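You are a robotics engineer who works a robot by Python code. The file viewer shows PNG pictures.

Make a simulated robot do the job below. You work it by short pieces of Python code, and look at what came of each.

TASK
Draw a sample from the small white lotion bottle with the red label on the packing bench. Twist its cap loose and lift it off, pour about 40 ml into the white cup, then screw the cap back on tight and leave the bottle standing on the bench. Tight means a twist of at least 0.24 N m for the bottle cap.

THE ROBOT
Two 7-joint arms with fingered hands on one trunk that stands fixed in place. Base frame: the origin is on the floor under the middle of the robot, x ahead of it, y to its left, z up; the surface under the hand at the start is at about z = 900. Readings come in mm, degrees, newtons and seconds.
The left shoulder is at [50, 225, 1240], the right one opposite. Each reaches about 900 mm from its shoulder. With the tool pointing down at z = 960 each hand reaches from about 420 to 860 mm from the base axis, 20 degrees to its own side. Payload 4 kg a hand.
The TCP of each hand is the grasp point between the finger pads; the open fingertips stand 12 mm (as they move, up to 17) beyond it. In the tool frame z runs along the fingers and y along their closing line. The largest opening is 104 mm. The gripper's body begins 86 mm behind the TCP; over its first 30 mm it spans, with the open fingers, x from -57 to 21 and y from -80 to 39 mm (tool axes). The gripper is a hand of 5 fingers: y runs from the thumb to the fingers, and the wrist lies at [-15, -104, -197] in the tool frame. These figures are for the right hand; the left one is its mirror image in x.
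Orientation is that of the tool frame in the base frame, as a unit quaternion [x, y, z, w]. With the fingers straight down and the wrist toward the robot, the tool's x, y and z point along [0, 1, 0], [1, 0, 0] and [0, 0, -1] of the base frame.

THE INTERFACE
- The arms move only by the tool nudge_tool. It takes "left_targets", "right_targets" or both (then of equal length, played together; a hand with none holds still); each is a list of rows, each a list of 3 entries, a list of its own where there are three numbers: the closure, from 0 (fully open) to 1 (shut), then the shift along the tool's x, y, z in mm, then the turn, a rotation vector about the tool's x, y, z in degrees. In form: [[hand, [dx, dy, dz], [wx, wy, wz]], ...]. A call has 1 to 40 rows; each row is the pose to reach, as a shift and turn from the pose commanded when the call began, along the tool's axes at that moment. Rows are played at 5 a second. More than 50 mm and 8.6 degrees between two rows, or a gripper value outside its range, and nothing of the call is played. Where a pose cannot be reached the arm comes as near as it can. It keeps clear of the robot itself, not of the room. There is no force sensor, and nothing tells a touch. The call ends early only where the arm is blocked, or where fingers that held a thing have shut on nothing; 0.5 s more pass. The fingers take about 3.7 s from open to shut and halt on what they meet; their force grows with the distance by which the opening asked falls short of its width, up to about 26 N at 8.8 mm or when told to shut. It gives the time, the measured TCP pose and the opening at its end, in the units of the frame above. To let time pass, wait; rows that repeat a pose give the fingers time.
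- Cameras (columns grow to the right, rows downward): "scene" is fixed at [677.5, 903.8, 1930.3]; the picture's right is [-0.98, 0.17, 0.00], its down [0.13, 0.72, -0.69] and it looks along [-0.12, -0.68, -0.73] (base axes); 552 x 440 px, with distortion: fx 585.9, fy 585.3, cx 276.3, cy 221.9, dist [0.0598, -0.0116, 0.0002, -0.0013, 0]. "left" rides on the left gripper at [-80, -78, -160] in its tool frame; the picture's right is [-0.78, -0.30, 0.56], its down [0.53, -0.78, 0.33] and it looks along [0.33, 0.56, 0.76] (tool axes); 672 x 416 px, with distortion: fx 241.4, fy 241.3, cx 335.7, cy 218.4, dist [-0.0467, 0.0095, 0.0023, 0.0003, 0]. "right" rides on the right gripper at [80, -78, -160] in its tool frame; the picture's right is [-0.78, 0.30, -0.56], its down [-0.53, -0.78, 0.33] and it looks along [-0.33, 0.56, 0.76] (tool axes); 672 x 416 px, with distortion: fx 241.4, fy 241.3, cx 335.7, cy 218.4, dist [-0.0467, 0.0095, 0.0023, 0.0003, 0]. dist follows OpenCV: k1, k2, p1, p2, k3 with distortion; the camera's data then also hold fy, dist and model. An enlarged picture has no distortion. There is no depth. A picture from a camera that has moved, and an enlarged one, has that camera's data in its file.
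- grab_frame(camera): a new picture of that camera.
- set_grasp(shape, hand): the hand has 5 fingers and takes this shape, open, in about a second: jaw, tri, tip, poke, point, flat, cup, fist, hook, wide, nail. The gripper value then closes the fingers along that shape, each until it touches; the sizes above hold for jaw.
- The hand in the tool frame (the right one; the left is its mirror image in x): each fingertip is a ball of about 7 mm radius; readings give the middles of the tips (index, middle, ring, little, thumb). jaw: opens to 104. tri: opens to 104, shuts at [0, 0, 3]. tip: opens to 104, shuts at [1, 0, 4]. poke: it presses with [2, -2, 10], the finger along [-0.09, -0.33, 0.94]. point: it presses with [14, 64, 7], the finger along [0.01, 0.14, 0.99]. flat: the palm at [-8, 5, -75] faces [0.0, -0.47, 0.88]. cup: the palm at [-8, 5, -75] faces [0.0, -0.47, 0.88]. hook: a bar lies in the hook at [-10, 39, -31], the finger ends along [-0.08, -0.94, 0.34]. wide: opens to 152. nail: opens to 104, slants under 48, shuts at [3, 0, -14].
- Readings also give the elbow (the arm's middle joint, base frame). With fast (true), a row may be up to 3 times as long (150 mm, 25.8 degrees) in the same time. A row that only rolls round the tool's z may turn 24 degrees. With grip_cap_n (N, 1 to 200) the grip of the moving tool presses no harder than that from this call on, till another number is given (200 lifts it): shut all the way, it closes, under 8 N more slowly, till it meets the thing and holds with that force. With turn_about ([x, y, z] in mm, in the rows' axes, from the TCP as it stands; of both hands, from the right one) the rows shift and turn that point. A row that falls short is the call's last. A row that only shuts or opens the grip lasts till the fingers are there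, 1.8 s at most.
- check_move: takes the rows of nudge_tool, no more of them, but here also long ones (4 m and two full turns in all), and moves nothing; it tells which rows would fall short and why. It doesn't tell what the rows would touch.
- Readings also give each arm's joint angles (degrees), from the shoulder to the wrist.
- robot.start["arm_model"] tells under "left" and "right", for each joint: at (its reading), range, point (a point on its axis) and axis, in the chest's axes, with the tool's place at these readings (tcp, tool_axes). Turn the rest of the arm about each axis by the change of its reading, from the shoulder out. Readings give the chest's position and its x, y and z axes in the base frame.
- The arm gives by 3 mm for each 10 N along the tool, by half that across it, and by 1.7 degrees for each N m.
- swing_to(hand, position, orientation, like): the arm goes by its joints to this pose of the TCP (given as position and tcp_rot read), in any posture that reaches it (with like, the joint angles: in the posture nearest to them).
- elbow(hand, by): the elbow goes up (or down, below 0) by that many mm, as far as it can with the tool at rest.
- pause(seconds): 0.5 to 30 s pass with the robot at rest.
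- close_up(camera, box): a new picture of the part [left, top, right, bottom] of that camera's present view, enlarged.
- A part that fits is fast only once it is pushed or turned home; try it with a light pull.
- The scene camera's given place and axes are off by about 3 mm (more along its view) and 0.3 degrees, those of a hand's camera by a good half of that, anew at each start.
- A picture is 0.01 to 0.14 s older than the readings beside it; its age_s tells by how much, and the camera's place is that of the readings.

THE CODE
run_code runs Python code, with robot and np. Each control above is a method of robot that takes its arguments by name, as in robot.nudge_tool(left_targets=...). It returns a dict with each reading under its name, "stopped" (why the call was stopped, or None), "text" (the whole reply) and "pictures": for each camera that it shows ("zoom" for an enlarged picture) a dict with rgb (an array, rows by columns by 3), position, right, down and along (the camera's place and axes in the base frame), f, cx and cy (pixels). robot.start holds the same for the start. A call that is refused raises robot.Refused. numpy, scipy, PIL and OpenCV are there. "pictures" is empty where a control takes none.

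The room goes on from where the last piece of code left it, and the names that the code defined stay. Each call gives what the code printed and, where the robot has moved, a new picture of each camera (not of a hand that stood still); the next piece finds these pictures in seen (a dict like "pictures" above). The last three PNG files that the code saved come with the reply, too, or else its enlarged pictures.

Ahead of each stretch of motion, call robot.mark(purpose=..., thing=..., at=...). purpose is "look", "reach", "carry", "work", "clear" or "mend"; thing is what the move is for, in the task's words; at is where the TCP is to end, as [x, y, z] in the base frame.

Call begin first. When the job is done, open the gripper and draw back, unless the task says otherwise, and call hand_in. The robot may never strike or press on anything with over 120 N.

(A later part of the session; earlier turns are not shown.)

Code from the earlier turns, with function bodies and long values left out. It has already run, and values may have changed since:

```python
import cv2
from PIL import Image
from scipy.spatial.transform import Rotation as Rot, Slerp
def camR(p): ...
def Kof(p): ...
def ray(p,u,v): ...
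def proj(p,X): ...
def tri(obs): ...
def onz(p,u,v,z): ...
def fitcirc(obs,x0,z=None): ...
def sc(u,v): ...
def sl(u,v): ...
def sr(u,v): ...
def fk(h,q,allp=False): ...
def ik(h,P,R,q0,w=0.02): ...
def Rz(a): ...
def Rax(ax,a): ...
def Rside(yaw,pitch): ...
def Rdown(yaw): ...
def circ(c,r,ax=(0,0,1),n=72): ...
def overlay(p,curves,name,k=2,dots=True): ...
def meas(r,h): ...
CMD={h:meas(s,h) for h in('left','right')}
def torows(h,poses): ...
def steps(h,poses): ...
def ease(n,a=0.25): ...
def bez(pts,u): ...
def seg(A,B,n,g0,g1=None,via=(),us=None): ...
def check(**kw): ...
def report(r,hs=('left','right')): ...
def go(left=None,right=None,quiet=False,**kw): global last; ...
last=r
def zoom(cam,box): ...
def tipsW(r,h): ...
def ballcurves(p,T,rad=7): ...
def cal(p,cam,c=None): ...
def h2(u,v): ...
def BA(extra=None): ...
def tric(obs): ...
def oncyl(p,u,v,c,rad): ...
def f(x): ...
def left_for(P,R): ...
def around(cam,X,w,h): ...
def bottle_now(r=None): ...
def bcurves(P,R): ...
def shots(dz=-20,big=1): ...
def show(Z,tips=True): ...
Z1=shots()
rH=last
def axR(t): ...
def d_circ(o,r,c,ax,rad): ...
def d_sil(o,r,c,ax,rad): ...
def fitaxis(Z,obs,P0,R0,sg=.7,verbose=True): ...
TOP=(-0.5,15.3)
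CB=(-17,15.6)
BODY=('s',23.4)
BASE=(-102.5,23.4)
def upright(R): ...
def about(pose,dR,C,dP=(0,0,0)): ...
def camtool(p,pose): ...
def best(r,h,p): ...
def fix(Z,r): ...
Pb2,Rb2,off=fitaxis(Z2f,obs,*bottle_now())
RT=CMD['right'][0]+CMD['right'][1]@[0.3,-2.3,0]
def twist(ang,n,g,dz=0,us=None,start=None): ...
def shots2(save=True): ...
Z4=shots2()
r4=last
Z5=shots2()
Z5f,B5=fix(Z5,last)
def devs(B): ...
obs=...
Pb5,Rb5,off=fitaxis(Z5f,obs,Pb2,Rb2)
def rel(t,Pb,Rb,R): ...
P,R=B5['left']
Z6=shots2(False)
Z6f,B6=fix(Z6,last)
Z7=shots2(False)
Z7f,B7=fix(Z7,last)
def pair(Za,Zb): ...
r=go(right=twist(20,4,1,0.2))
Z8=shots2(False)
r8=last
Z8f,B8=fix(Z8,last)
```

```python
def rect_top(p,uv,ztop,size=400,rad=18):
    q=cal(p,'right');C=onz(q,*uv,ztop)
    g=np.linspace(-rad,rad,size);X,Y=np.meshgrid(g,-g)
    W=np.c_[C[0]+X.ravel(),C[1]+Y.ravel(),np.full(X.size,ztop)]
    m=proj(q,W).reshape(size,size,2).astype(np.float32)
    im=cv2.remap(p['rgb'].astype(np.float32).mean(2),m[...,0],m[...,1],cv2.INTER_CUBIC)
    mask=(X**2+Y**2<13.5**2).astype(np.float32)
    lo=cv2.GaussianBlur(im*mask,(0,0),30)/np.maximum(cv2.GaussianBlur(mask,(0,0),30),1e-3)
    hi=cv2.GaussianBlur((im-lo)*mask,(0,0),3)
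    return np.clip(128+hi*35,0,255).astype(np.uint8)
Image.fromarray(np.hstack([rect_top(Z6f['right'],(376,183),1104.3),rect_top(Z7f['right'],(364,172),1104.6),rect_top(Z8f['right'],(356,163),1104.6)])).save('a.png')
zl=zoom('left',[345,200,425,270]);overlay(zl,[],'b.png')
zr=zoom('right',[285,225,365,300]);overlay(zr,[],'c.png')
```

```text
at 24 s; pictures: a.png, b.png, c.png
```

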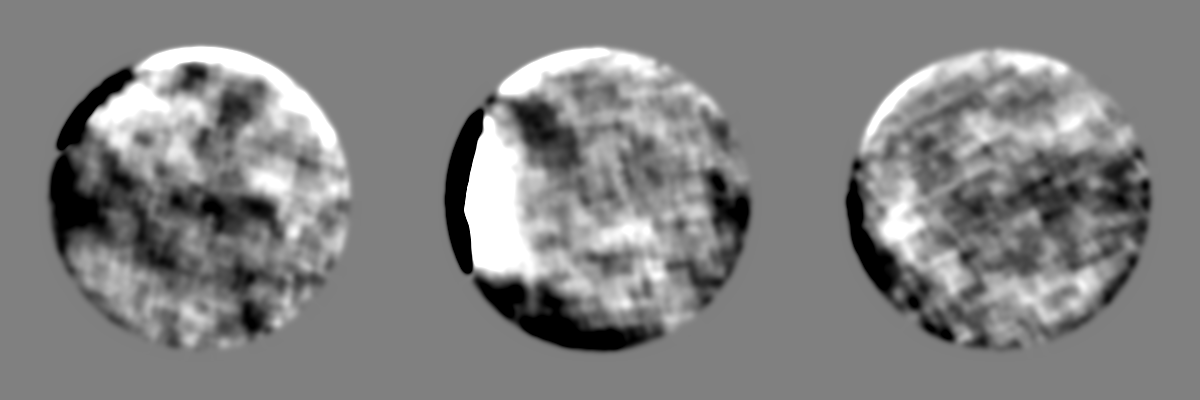

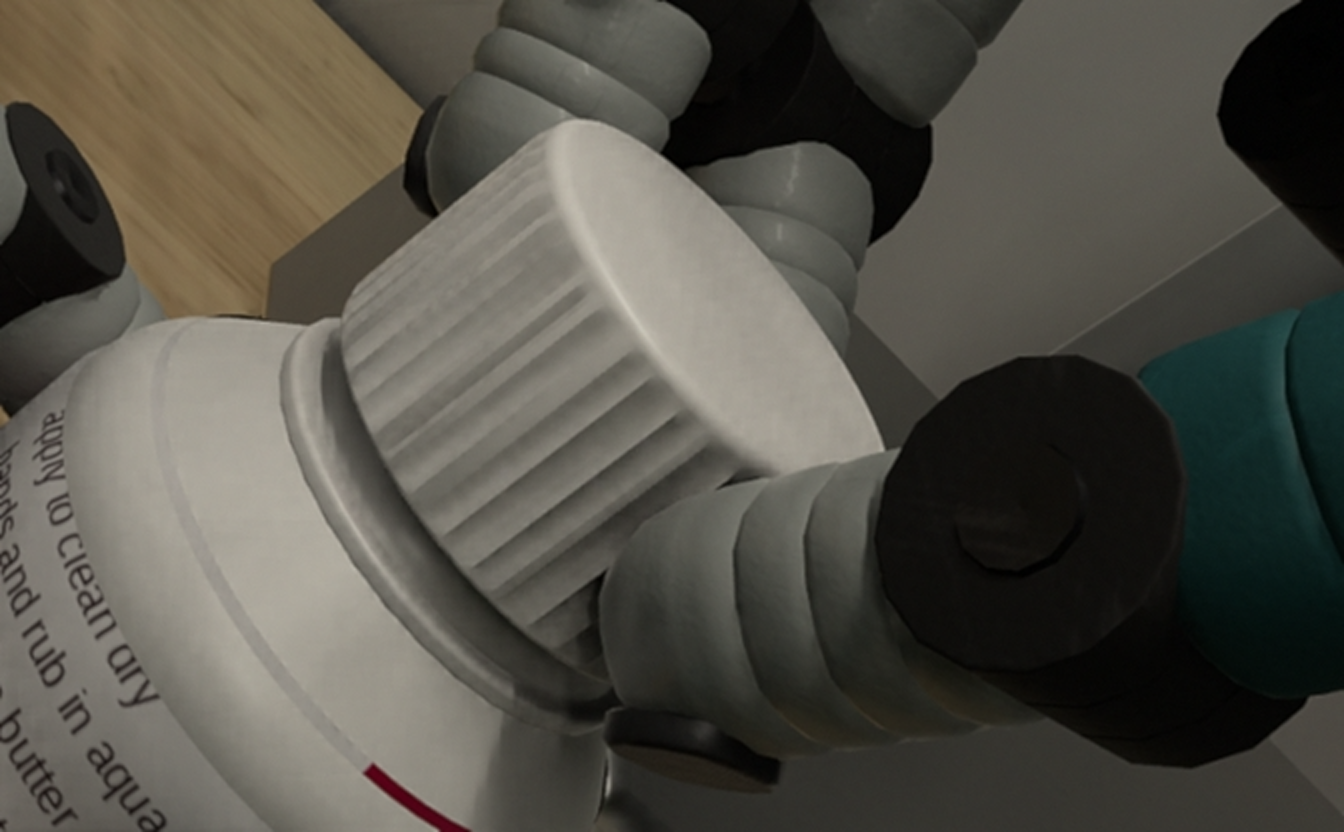

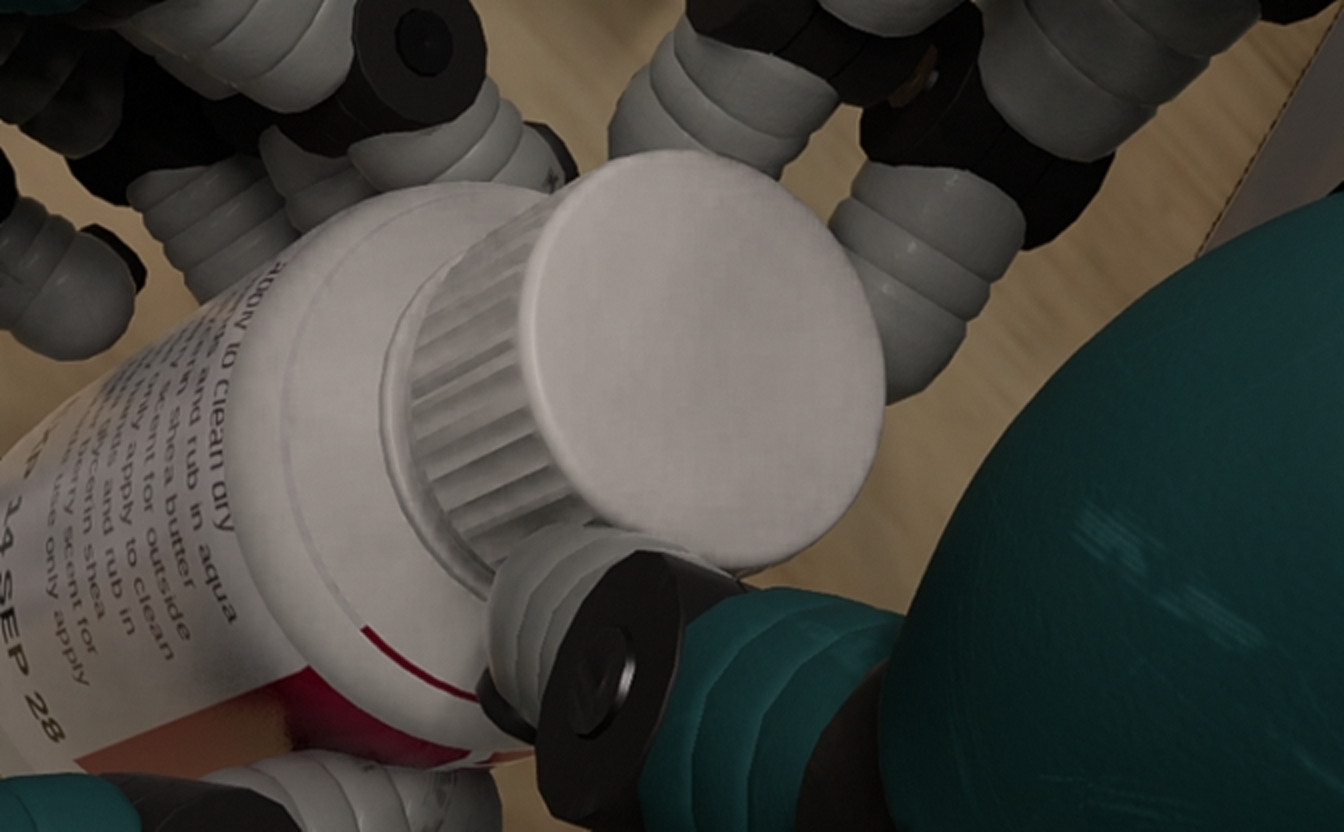

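```python
def unwrap(p,P,R,rad,z0,z1,a0,a1,nz=60,da=.2):
    A,Zz=np.meshgrid(np.radians(np.arange(a0,a1,da)),np.linspace(z0,z1,nz))
    W=P+np.c_[rad*np.cos(A.ravel()),rad*np.sin(A.ravel()),Zz.ravel()]@R.T
    m=proj(p,W).reshape(*A.shape,2).astype(np.float32)
    return cv2.remap(p['rgb'].astype(np.float32).mean(2),m[...,0],m[...,1],cv2.INTER_CUBIC)
def setyaw(p,P,R,uv,z=-27):
    o,r=ray(p,*h2(*uv));o=R.T@(o-P);r=R.T@r
    X=o+r*(z-o[2])/r[2]
    a=r[:2]@r[:2];b=2*r[:2]@o[:2];cc=o[:2]@o[:2]-20.8**2;X2=o+r*(-b-np.sqrt(b*b-4*a*cc))/2/a
    return R@Rz(np.degrees(np.arctan2(X2[1],X2[0]))),X2
cases=[(Z1['left'],[(TOP,[(700,171),(903,375),(870,404),(664,200),(745,330)]),(BODY,[(290,495),(400,370),(700,675)]),(CB,[(660,455),(560,330),(770,508)])],(576,556),rH),
(Z4['left'],[(TOP,[(662,152),(635,180),(700,285),(770,207)]),(BODY,[(265,470),(350,365),(660,670)]),(CB,[(580,400),(526,300)])],(621,591),r4),
(zl,[(TOP,[(580,119),(549,165),(640,360),(770,262),(878,430)]),(BODY,[(10,418)]),(CB,[(342,330),(420,520),(540,645)])],(370,769),r8)]
ims=[]
for p,ob,uv,r_ in cases:
    P,R,off=fitaxis({'left':p},{'left':ob},Pb5,np.eye(3),sg=.01)
    q=cal(p,'left');R,X=setyaw(q,P,R,uv);print('red end',X)
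    u=unwrap(q,P,R,15.5,-2,-16,-70,50);u=u-cv2.GaussianBlur(u,(0,0),30);ims+= [np.clip(128+u*5,0,255),np.zeros((3,u.shape[1]))]
Image.fromarray(np.vstack(ims).astype(np.uint8)).resize((1200,378)).save('a.png')
```

```text
P [ 562.32   50.83 1106.67] axis deg [-2.57 -2.22] off {'left': array([ 0.,  0., -0.])} 
res mm [-0.  -0.  -0.1 -0.1 -0.1  0.1 -0.1 -0.   0.9 -0.2 -0.1]
red end [-19.34   7.66 -27.53]
P [ 562.79   54.5  1104.87] axis deg [ 3.5  -2.32] off {'left': array([-0., -0.,  0.])} 
res mm [ 0.2  0.1  0.1 -0.1 -0.2  0.2 -0.1 -0.1 -0.1]
red end [-20.65  -2.48 -28.24]
P [ 564.08   54.31 1105.05] axis deg [-0.33  2.55] off {'left': array([ 0., -0., -0.])} 
res mm [-0.   0.1 -0.1  0.1 -0.  -0.  -0.1 -0.   0.1]
red end [-20.09   5.4  -27.52]
at 24 s; pictures: a.png
```

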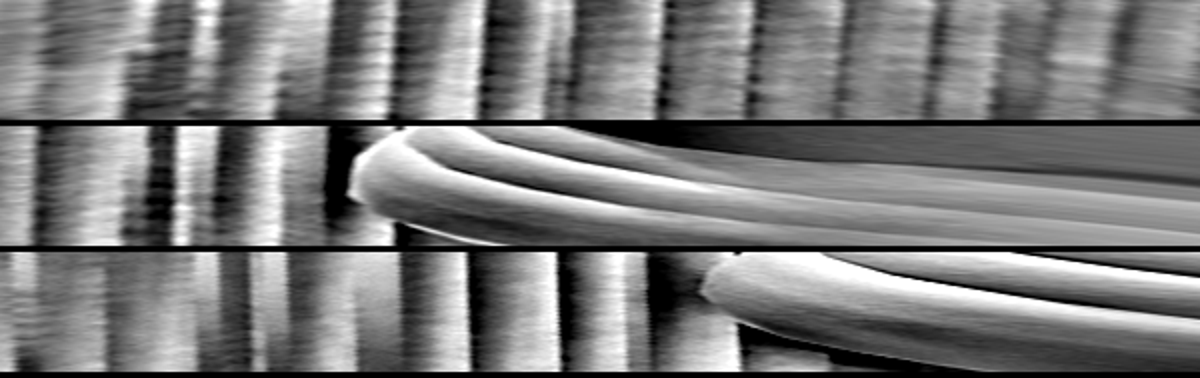

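```python
ref_ribs=ims[0]
r=go(right=twist(40,6,1,0.3,us=np.linspace(1/6,1,6)));report(r,('left',))
Z9=shots2(False);r9=last;Z9f,B9=fix(Z9,last);devs(B9)
pair(Z8,Z9)
```

```text
t 25.7 stopped None
right [ 561.5   50.6 1101.9] dP [-0.16  0.83  0.51] dR [ 0.23 -0.34 -0.03] gap 19.9
   q [99.1, 22.8, -92.1, 94.9, 79.2, -57.9, 32.5] elbow [375.1, -341.3, 1292.8]
   tips [[7.9, 19.7, 4.7], [-9.5, 15.5, 3.5], [-24.8, -3.7, -65.5], [-36.9, -6.4, -71.5], [-2.0, -17.5, 3.2]]
t 25.7 stopped None
left [ 560.7   54.7 1055.6] dP [-0.78  0.44 -0.27] dR [ 0.07 -0.02  0.23] gap 32.6
   q [22.8, 39.0, -39.9, 118.3, 2.9, -28.9, 127.1] elbow [170.2, 434.4, 988.8]
   tips [[-4.2, 24.7, 3.5], [10.8, 25.6, 3.6], [28.2, 25.6, 0.1], [42.4, 22.8, -12.5], [1.2, -28.2, 3.1]]
right [ 561.8    50.91 1102.59] [0.14 1.14 1.2 ] [ 0.26 -0.43 -0.03]
left [ 560.88   54.86 1055.82] [-0.6   0.6  -0.04] [ 0.13 -0.06  0.23]
at 26 s; pictures: scene, right, a.png, b.png, c.png
```

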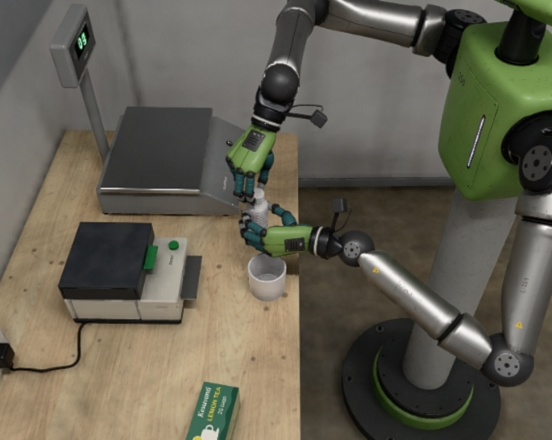

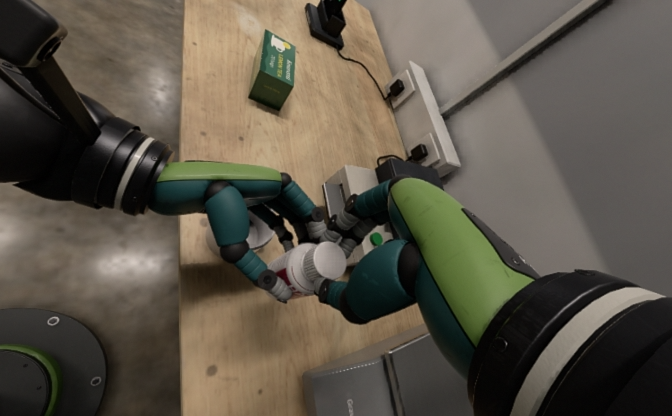

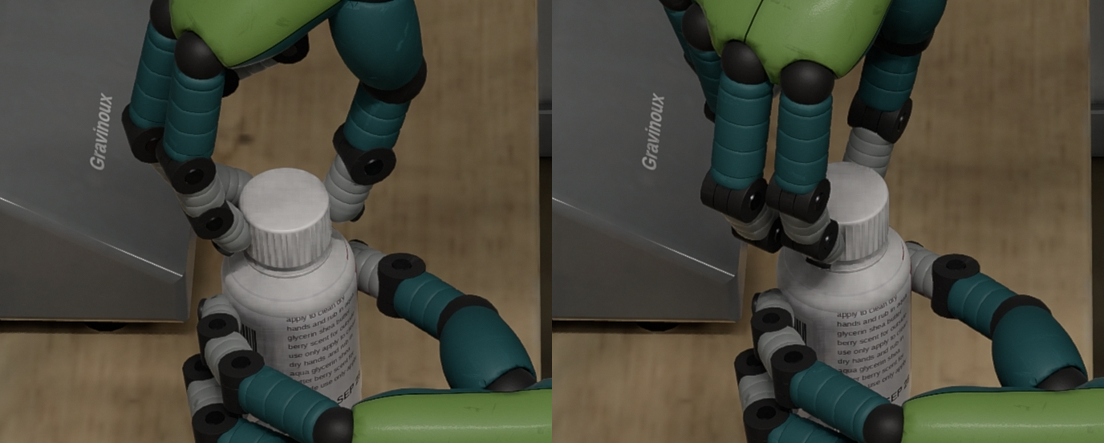

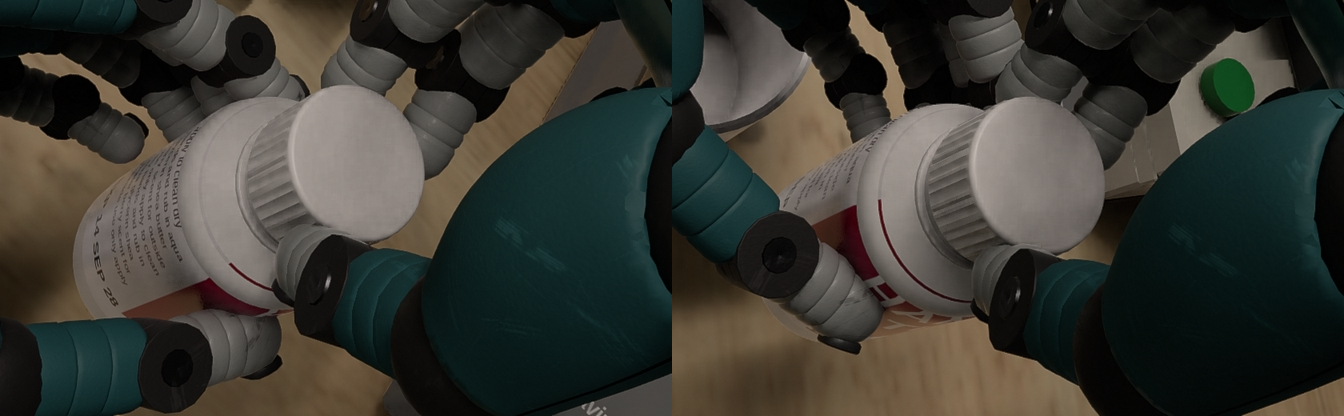

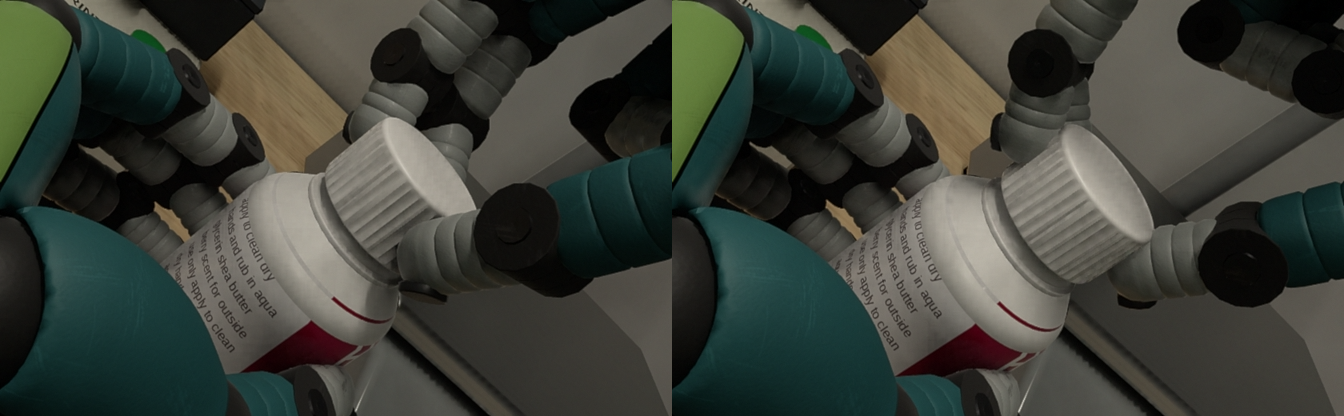

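```python
CT=np.array([0.5,1.8,0])
pr=twist(105,8,1,1.2,us=np.cumsum([1,1.2,1.2,1.2,1.2,1.2,1,.6])/8.6)
try:
    c=check(right=pr)
    if 'every row' in c['text']:
        r=go(right=pr);report(r,('left',))
        Z10=shots2(True);r10=last;Z10f,B10=fix(Z10,last);devs(B10)
except robot.Refused as e: print('refused',e)
```

```text
every row is in reach
right fingertips at the last pose, as now bent (base frame): [[543.0, 54.0, 1099.0], [554.0, 67.0, 1100.0], [580.0, 71.0, 1169.0], [588.0, 80.0, 1174.0], [580.0, 44.0, 1100.0]]
t 27.8 stopped None
right [ 563.7   52.1 1102. ] dP [-0.69  1.17 -0.59] dR [ 0.24  0.27 -0.25] gap 20.8
   q [93.0, -3.6, -82.4, 36.4, 122.6, -107.3, -101.9] elbow [395.8, -183.4, 1260.7]
   tips [[7.9, 19.7, 4.7], [-10.0, 16.8, 3.3], [-24.8, -3.7, -65.5], [-36.9, -6.4, -71.5], [0.0, -19.1, 2.8]]
t 27.8 stopped None
left [ 561.3   53.2 1055.3] dP [-0.18 -1.06 -0.57] dR [0.18 0.01 0.12] gap 33.5
   q [23.0, 38.8, -40.0, 118.2, 2.8, -29.1, 127.0] elbow [174.1, 434.5, 987.8]
   tips [[-6.2, 24.3, 4.1], [11.5, 25.6, 4.3], [27.6, 26.2, -0.2], [43.3, 21.9, -12.3], [1.2, -28.2, 3.1]]
right [ 563.03   52.39 1102.15] [-1.36  1.46 -0.44] [ 0.25  0.28 -0.22]
left [ 561.96   53.71 1055.47] [ 0.47 -0.55 -0.4 ] [ 0.25 -0.07  0.18]
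at 28 s; pictures: scene, right, a.png, b.png, c.png
```

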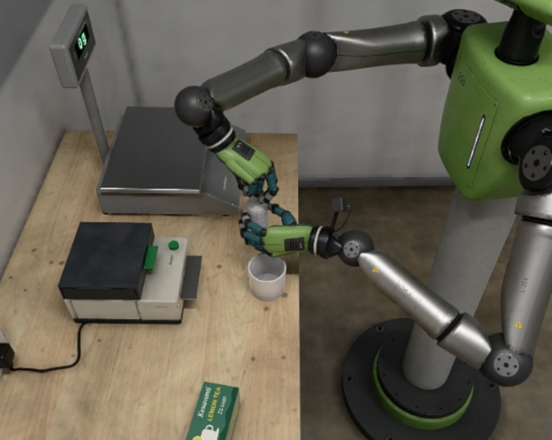

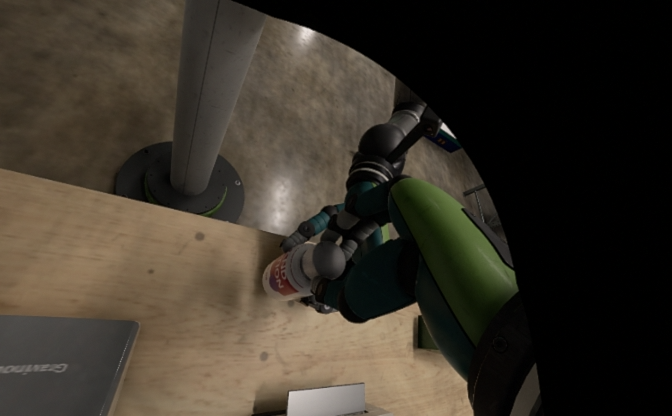

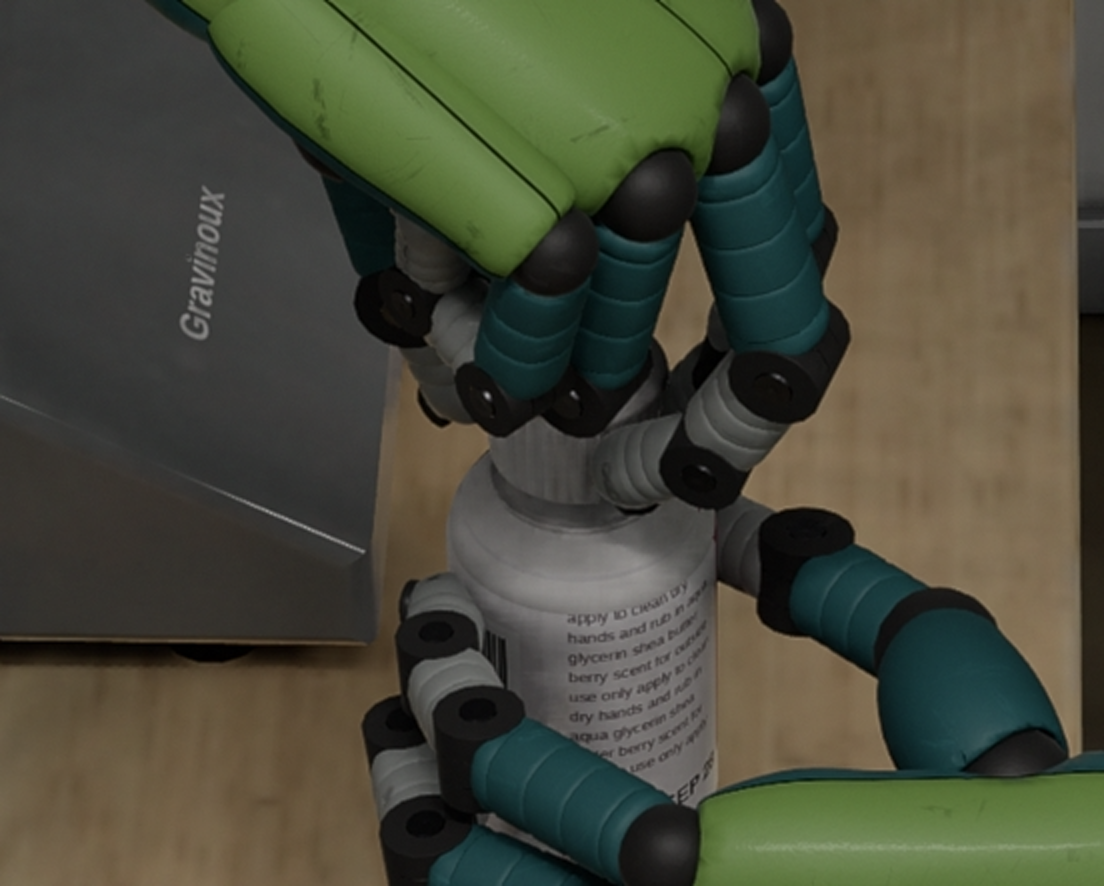

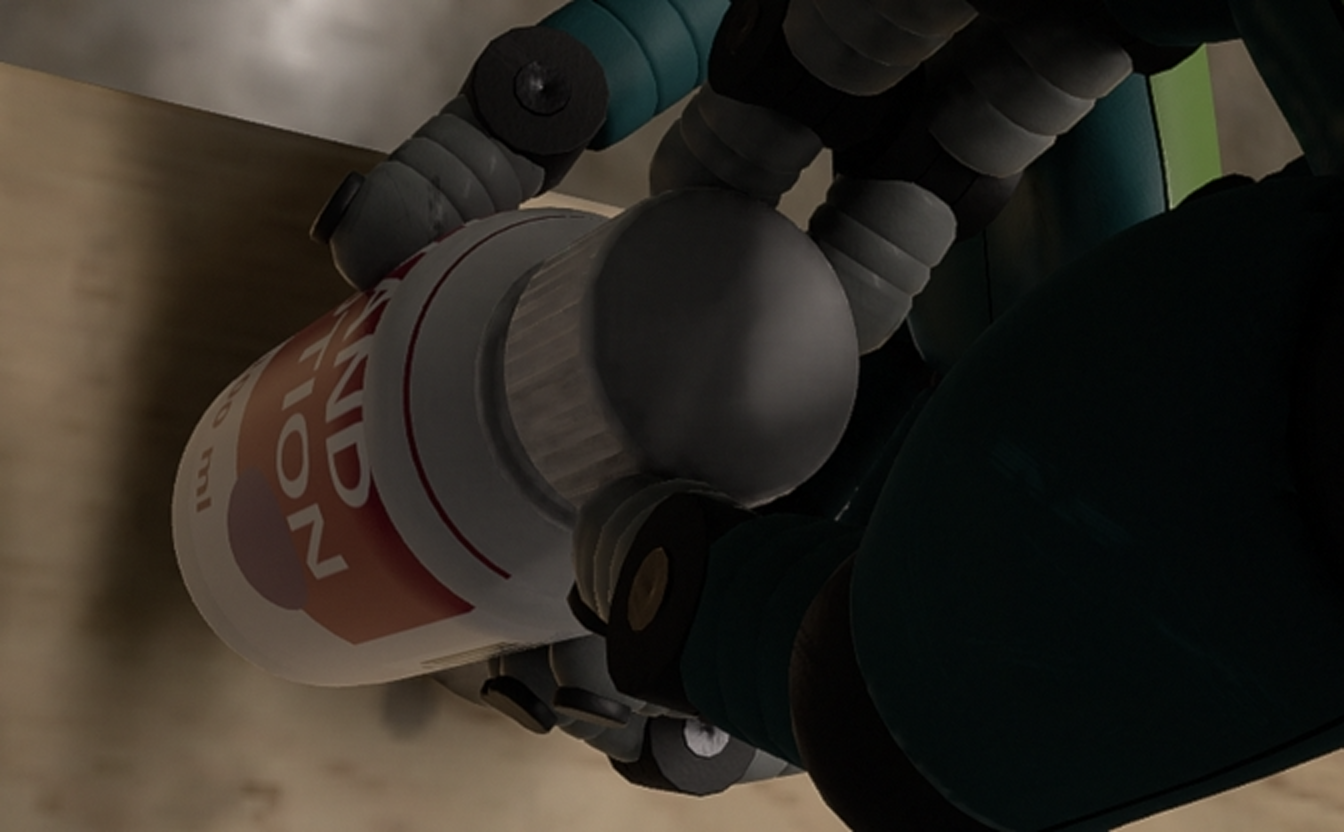

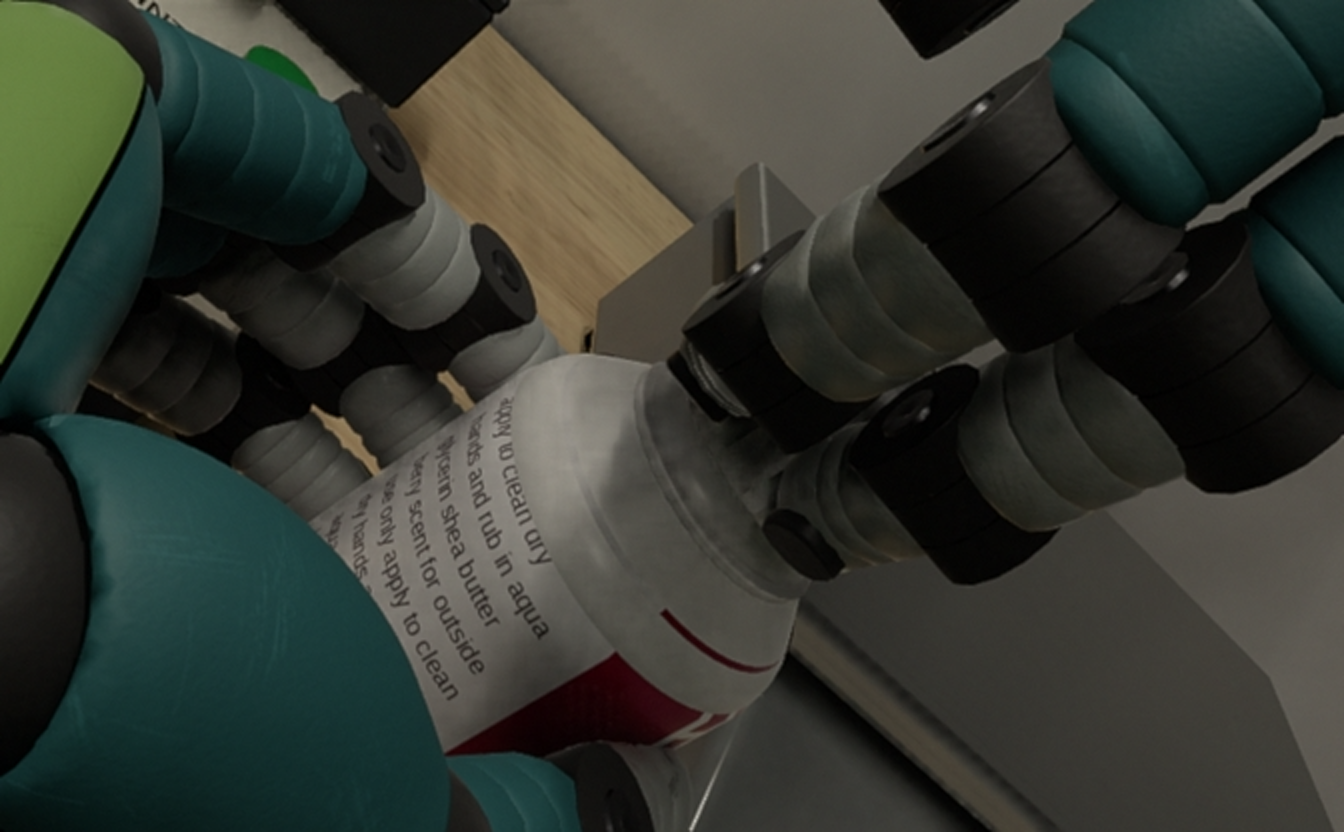

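```python
A=CMD['right'];C=A[0]+A[1]@CT;print(C)
Cn=np.array([562.2,51.3,C[2]+0.2])
def spin(y0,y1,C0,C1,n,g,ct=None,a=.2):
    ct=CT if ct is None else ct;out=[]
    for u in ease(n,a):
        R=Rdown(y0+(y1-y0)*u);out.append((C0+(C1-C0)*u-R@ct,R,g))
    return out
pr=[(*A,.58)]+spin(150,-45,C,Cn,11,.58);print(steps('right',pr))
robot.mark(purpose='reach',thing='bottle cap',at=pr[-1][0].tolist())
c=check(right=pr)
if 'every row' in c['text']:
    r=go(right=pr);report(r,('left',))
    Z11=shots2(True);r11=last;Z11f,B11=fix(Z11,last);devs(B11)
```

```text
[ 562.58   51.4  1102.59]
[ 0.7 20.7]
right hand would fall short: row 11, 12 (row 11: joint 5, 6 at its end (1 is at the shoulder); short by 1.0 mm and 151.0 degrees; another posture of the arm reaches the last pose)
right fingertips at the last pose, as now bent (base frame): [[580.0, 45.0, 1099.0], [564.0, 34.0, 1100.0], [539.0, 38.0, 1169.0], [530.0, 31.0, 1174.0], [546.0, 66.0, 1100.0]]
at 28 s; pictures: scene
```

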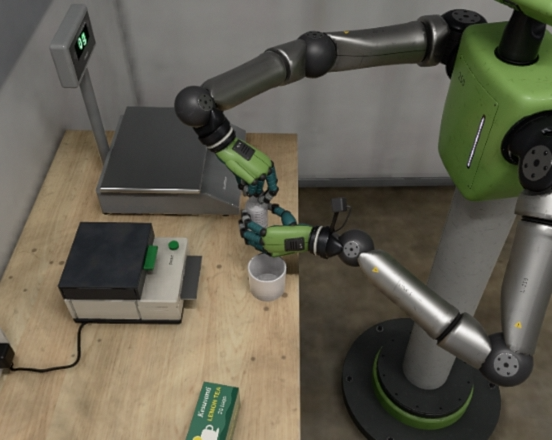

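```python
def torows(h,poses):
    P0,R0=CMD[h];out=[];prev=np.zeros(3)
    for P,R,g in poses:
        w=np.degrees(Rot.from_matrix(R0.T@R).as_rotvec());n=np.linalg.norm(w)
        if n>1e-6:
            w2=w-360*w/n
            if np.linalg.norm(w2-prev)<np.linalg.norm(w-prev): w=w2
        prev=w;out.append([float(g),[float(a) for a in R0.T@(P-P0)],[float(a) for a in w]])
    return out
c=check(right=pr)
if 'every row' in c['text']:
    r=go(right=pr);report(r,('left',))
    Z11=shots2(True);r11=last;Z11f,B11=fix(Z11,last);devs(B11)
```

```text
every row is in reach
right fingertips at the last pose, as now bent (base frame): [[580.0, 45.0, 1099.0], [564.0, 34.0, 1100.0], [539.0, 38.0, 1169.0], [530.0, 31.0, 1174.0], [546.0, 66.0, 1100.0]]
t 31.8 stopped None
right [ 559.8   52.7 1102.9] dP [-0.77  0.48  0.11] dR [-0.17 -0.19 -0.18] gap 43.0
   q [111.9, -2.1, -107.6, 79.6, 83.7, -97.1, 122.2] elbow [377.4, -192.1, 1365.9]
   tips [[9.4, 29.1, 3.6], [-9.4, 29.1, 3.5], [-25.1, -5.9, -56.2], [-37.0, -8.5, -62.5], [-0.5, -29.8, 2.4]]
t 31.8 stopped None
left [ 562.5   56.  1054.9] dP [ 1.02  1.74 -0.97] dR [0.05 0.1  0.13] gap 33.5
   q [22.9, 39.0, -40.0, 118.2, 3.0, -29.0, 127.1] elbow [170.3, 432.7, 988.5]
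   tips [[-6.3, 25.0, 4.1], [11.5, 25.6, 4.3], [27.6, 26.2, -0.2], [43.3, 21.9, -12.3], [-0.7, -28.1, 2.9]]
right [ 560.3    51.9  1102.93] [-0.27 -0.31  0.14] [-0.16 -0.23 -0.13]
left [ 561.88   55.52 1055.06] [ 0.39  1.26 -0.81] [0.12 0.08 0.18]
at 32 s; pictures: scene, right, a.png, b.png, c.png
```

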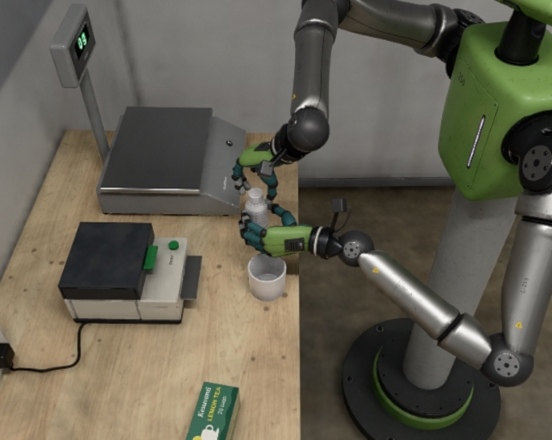

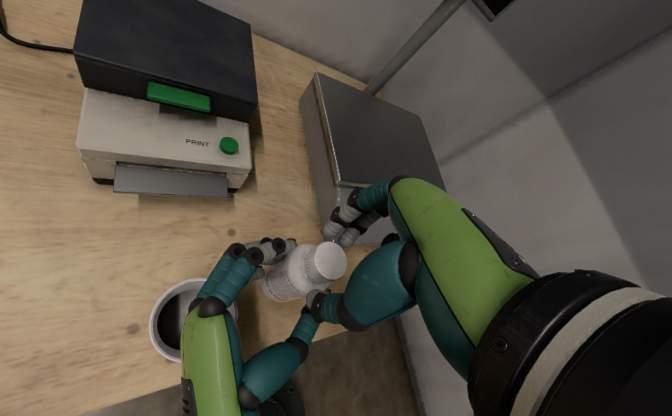

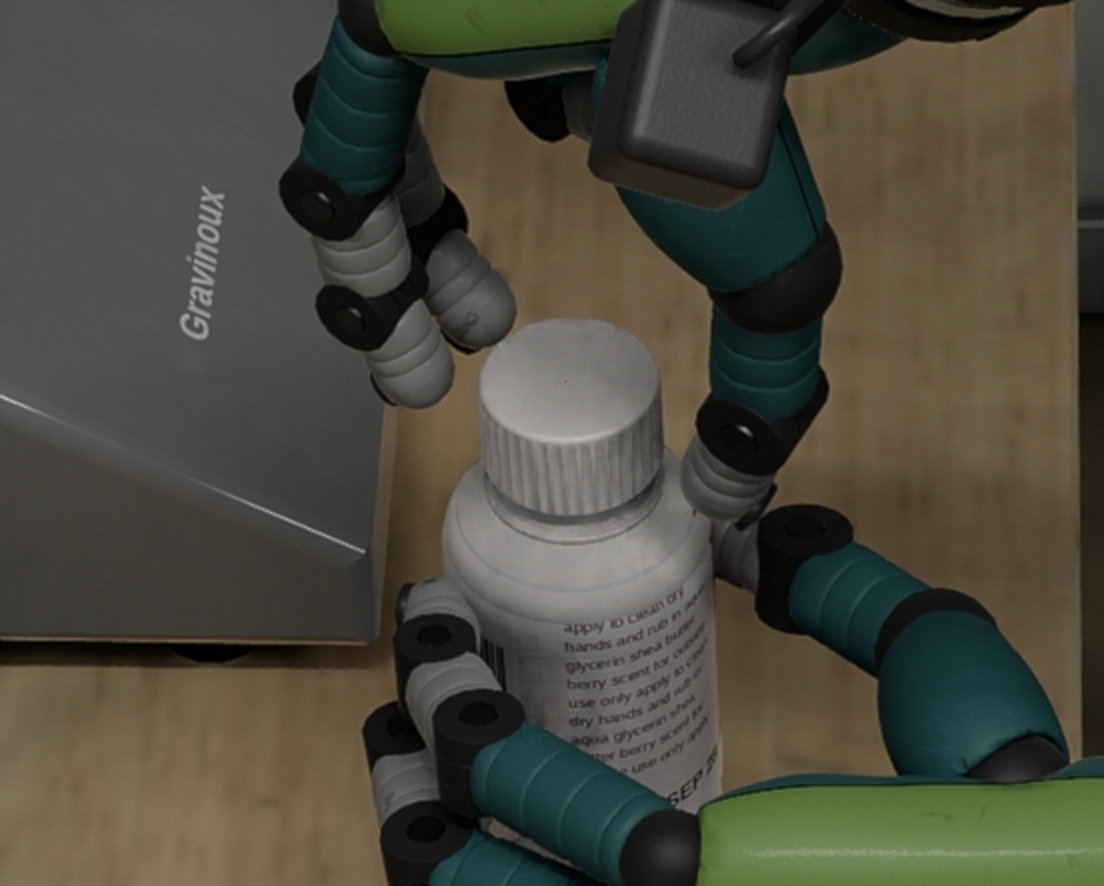

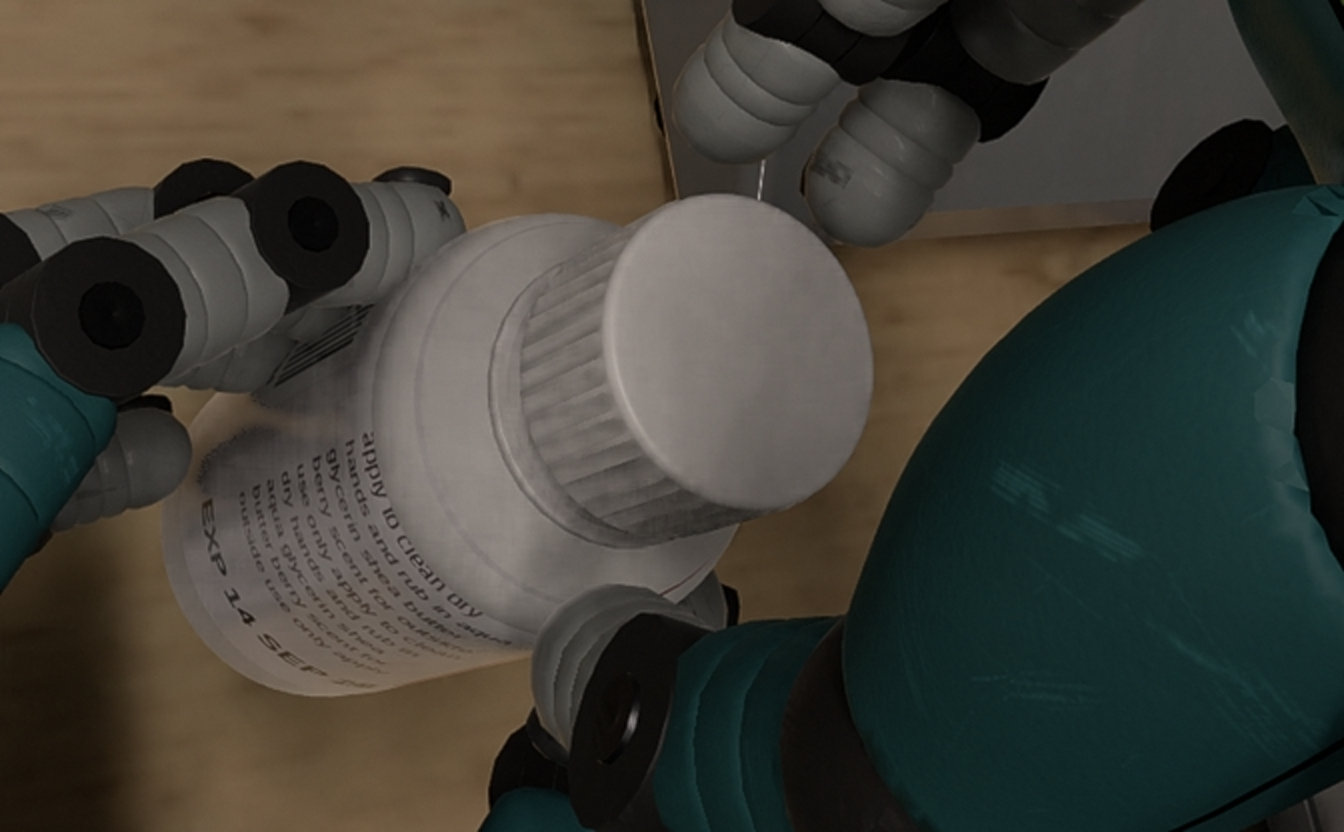

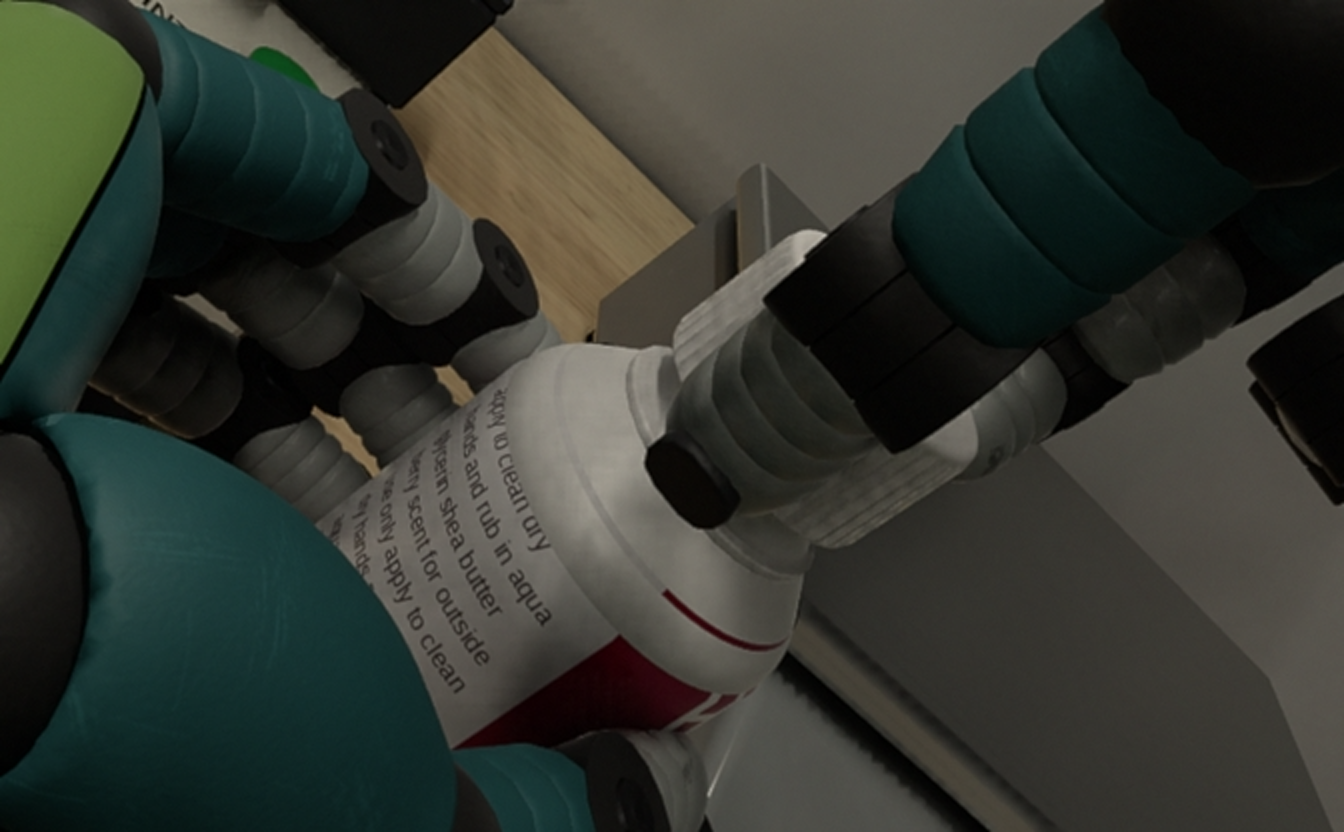

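```python
obs={'scene':[(TOP,[(478,383),(662,380),(570,317),(570,445)]),(BODY,[(443,545),(713,560),(723,770)]),(CB,[(570,516)])],
'right':[(TOP,[(602,335),(874,370),(725,194),(760,511)]),(CB,[(520,380),(650,540)]),(BODY,[(400,688),(525,661),(330,322)]),(BASE,[(161,530),(225,660)])],
'left':[(TOP,[(810,230),(977,440)]),(BODY,[(325,514),(470,400),(720,716)]),(CB,[(674,335),(828,548)])]}
Pb11,Rb11,off=fitaxis(Z11f,obs,Pb5,Rb5)
for h in B11:
    P,R=B11[h];print(h,R.T@(Pb11-P),R.T@Rb11[:,2])
    for t in P+np.array(last[h+'_fingertips'])@R.T: rel(t,Pb11,Rb11,R)
print(setyaw(cal(Z11f['left'],'left'),Pb11+off['left'],Rb11,(666,593))[1])
```

```text
P [ 563.3    53.01 1106.77] axis deg [1.11 0.01] off {'scene': array([ 0.46, -0.1 ,  0.13]), 'right': array([-0.49, -0.28,  0.04]), 'left': array([ 0.02,  0.42, -0.18])} 
res mm [-0.2 -0.4 -0.3 -0.1  0.1 -0.3  0.1 -0.1 -0.1 -0.  -0.   0.   0.1  0.  -0.1  0.1 -0.5 -0.3  0.2 -0.  -0.   0.2 -0.1  0.  -0.1 -0. ]
right [ 2.91  1.35 -3.83] [ 0.01  0.02 -1.  ]
   along -6.8 r 28.7 [ 6.59 27.88  0.61]
   along -7.0 r 30.4 [-12.21  27.88   0.33]
   along 51.8 r 29.9 [-28.77  -8.2   -0.57]
   along 57.9 r 42.2 [-40.76 -10.91  -0.8 ]
   along -6.8 r 31.2 [ -3.31 -31.02  -0.62]
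left [-51.66   0.35  -3.59] [-0.99  0.02 -0.12]
   along -45.5 r 25.6 [ 0.17 25.45  2.35]
   along -63.2 r 26.4 [ 0.41 26.36  0.48]
   along -78.6 r 27.9 [ 1.17 27.23 -5.84]
   along -92.9 r 30.5 [  2.73  23.18 -19.61]
   along -51.9 r 27.6 [ -0.53 -27.54   0.41]
[-20.39  -4.11 -29.78]
at 32 s; pictures: none, as the robot has not moved
```

```python
Pl,Rl=B11['left'];HB=(Rl.T@(Pb11-2.2*Rb11[:,2]-Pl),Rl.T@Rb11)
CT=np.array([0.4,1.5,0])
A=(CMD['right'][0]+CMD['right'][1]@[2.0,-0.2,0.8],CMD['right'][1])
robot.mark(purpose='work',thing='bottle cap',at=A[0].tolist())
tw=twist(140,10,1,2.3,start=A,us=ease(10,.15))
tw=[(P+[0,0,e],R,g) for (P,R,g),e in zip(tw,[0]*7+[.7,1.8,3.0])]
pr=[(*A,.64),(*A,1.)]+tw;print(steps('right',pr))
c=check(right=pr)
if 'every row' in c['text']:
    r=go(right=pr);report(r,('left',))
    Z12=shots2(True);r12=last;Z12f,B12=fix(Z12,last);devs(B12)
```

```text
[ 2.2 15.6]
every row is in reach
right fingertips at the last pose, as now bent (base frame): [[552.0, 80.0, 1103.0], [570.0, 81.0, 1103.0], [589.0, 47.0, 1163.0], [601.0, 47.0, 1169.0], [566.0, 22.0, 1104.0]]
t 35.6 stopped None
right [ 563.5   52.  1107.7] dP [-0.22  0.46  0.41] dR [ 0.33  0.24 -0.07] gap 23.5
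   q [93.4, 17.7, -84.4, 73.6, 115.4, -68.5, -41.9] elbow [392.4, -311.4, 1263.2]
   tips [[8.9, 19.4, 3.5], [-8.6, 18.0, 3.6], [-25.2, -4.3, -66.4], [-36.5, -5.7, -69.9], [-0.3, -18.3, 1.8]]
t 35.6 stopped None
left [ 562.7   55.9 1054.8] dP [ 1.22  1.64 -1.07] dR [0.05 0.1  0.13] gap 33.9
   q [23.0, 39.0, -40.0, 118.2, 3.0, -29.0, 127.1] elbow [170.3, 432.7, 988.5]
   tips [[-6.3, 25.0, 4.1], [11.8, 26.2, 3.4], [27.6, 26.2, -0.2], [43.3, 21.9, -12.3], [-0.7, -28.1, 2.9]]
right [ 563.48   51.84 1108.25] [-0.24  0.3   0.96] [ 0.3   0.17 -0.05]
left [ 562.13   55.45 1055.34] [ 0.64  1.19 -0.53] [0.12 0.06 0.18]
at 36 s; pictures: scene, right, a.png, b.png, c.png
```

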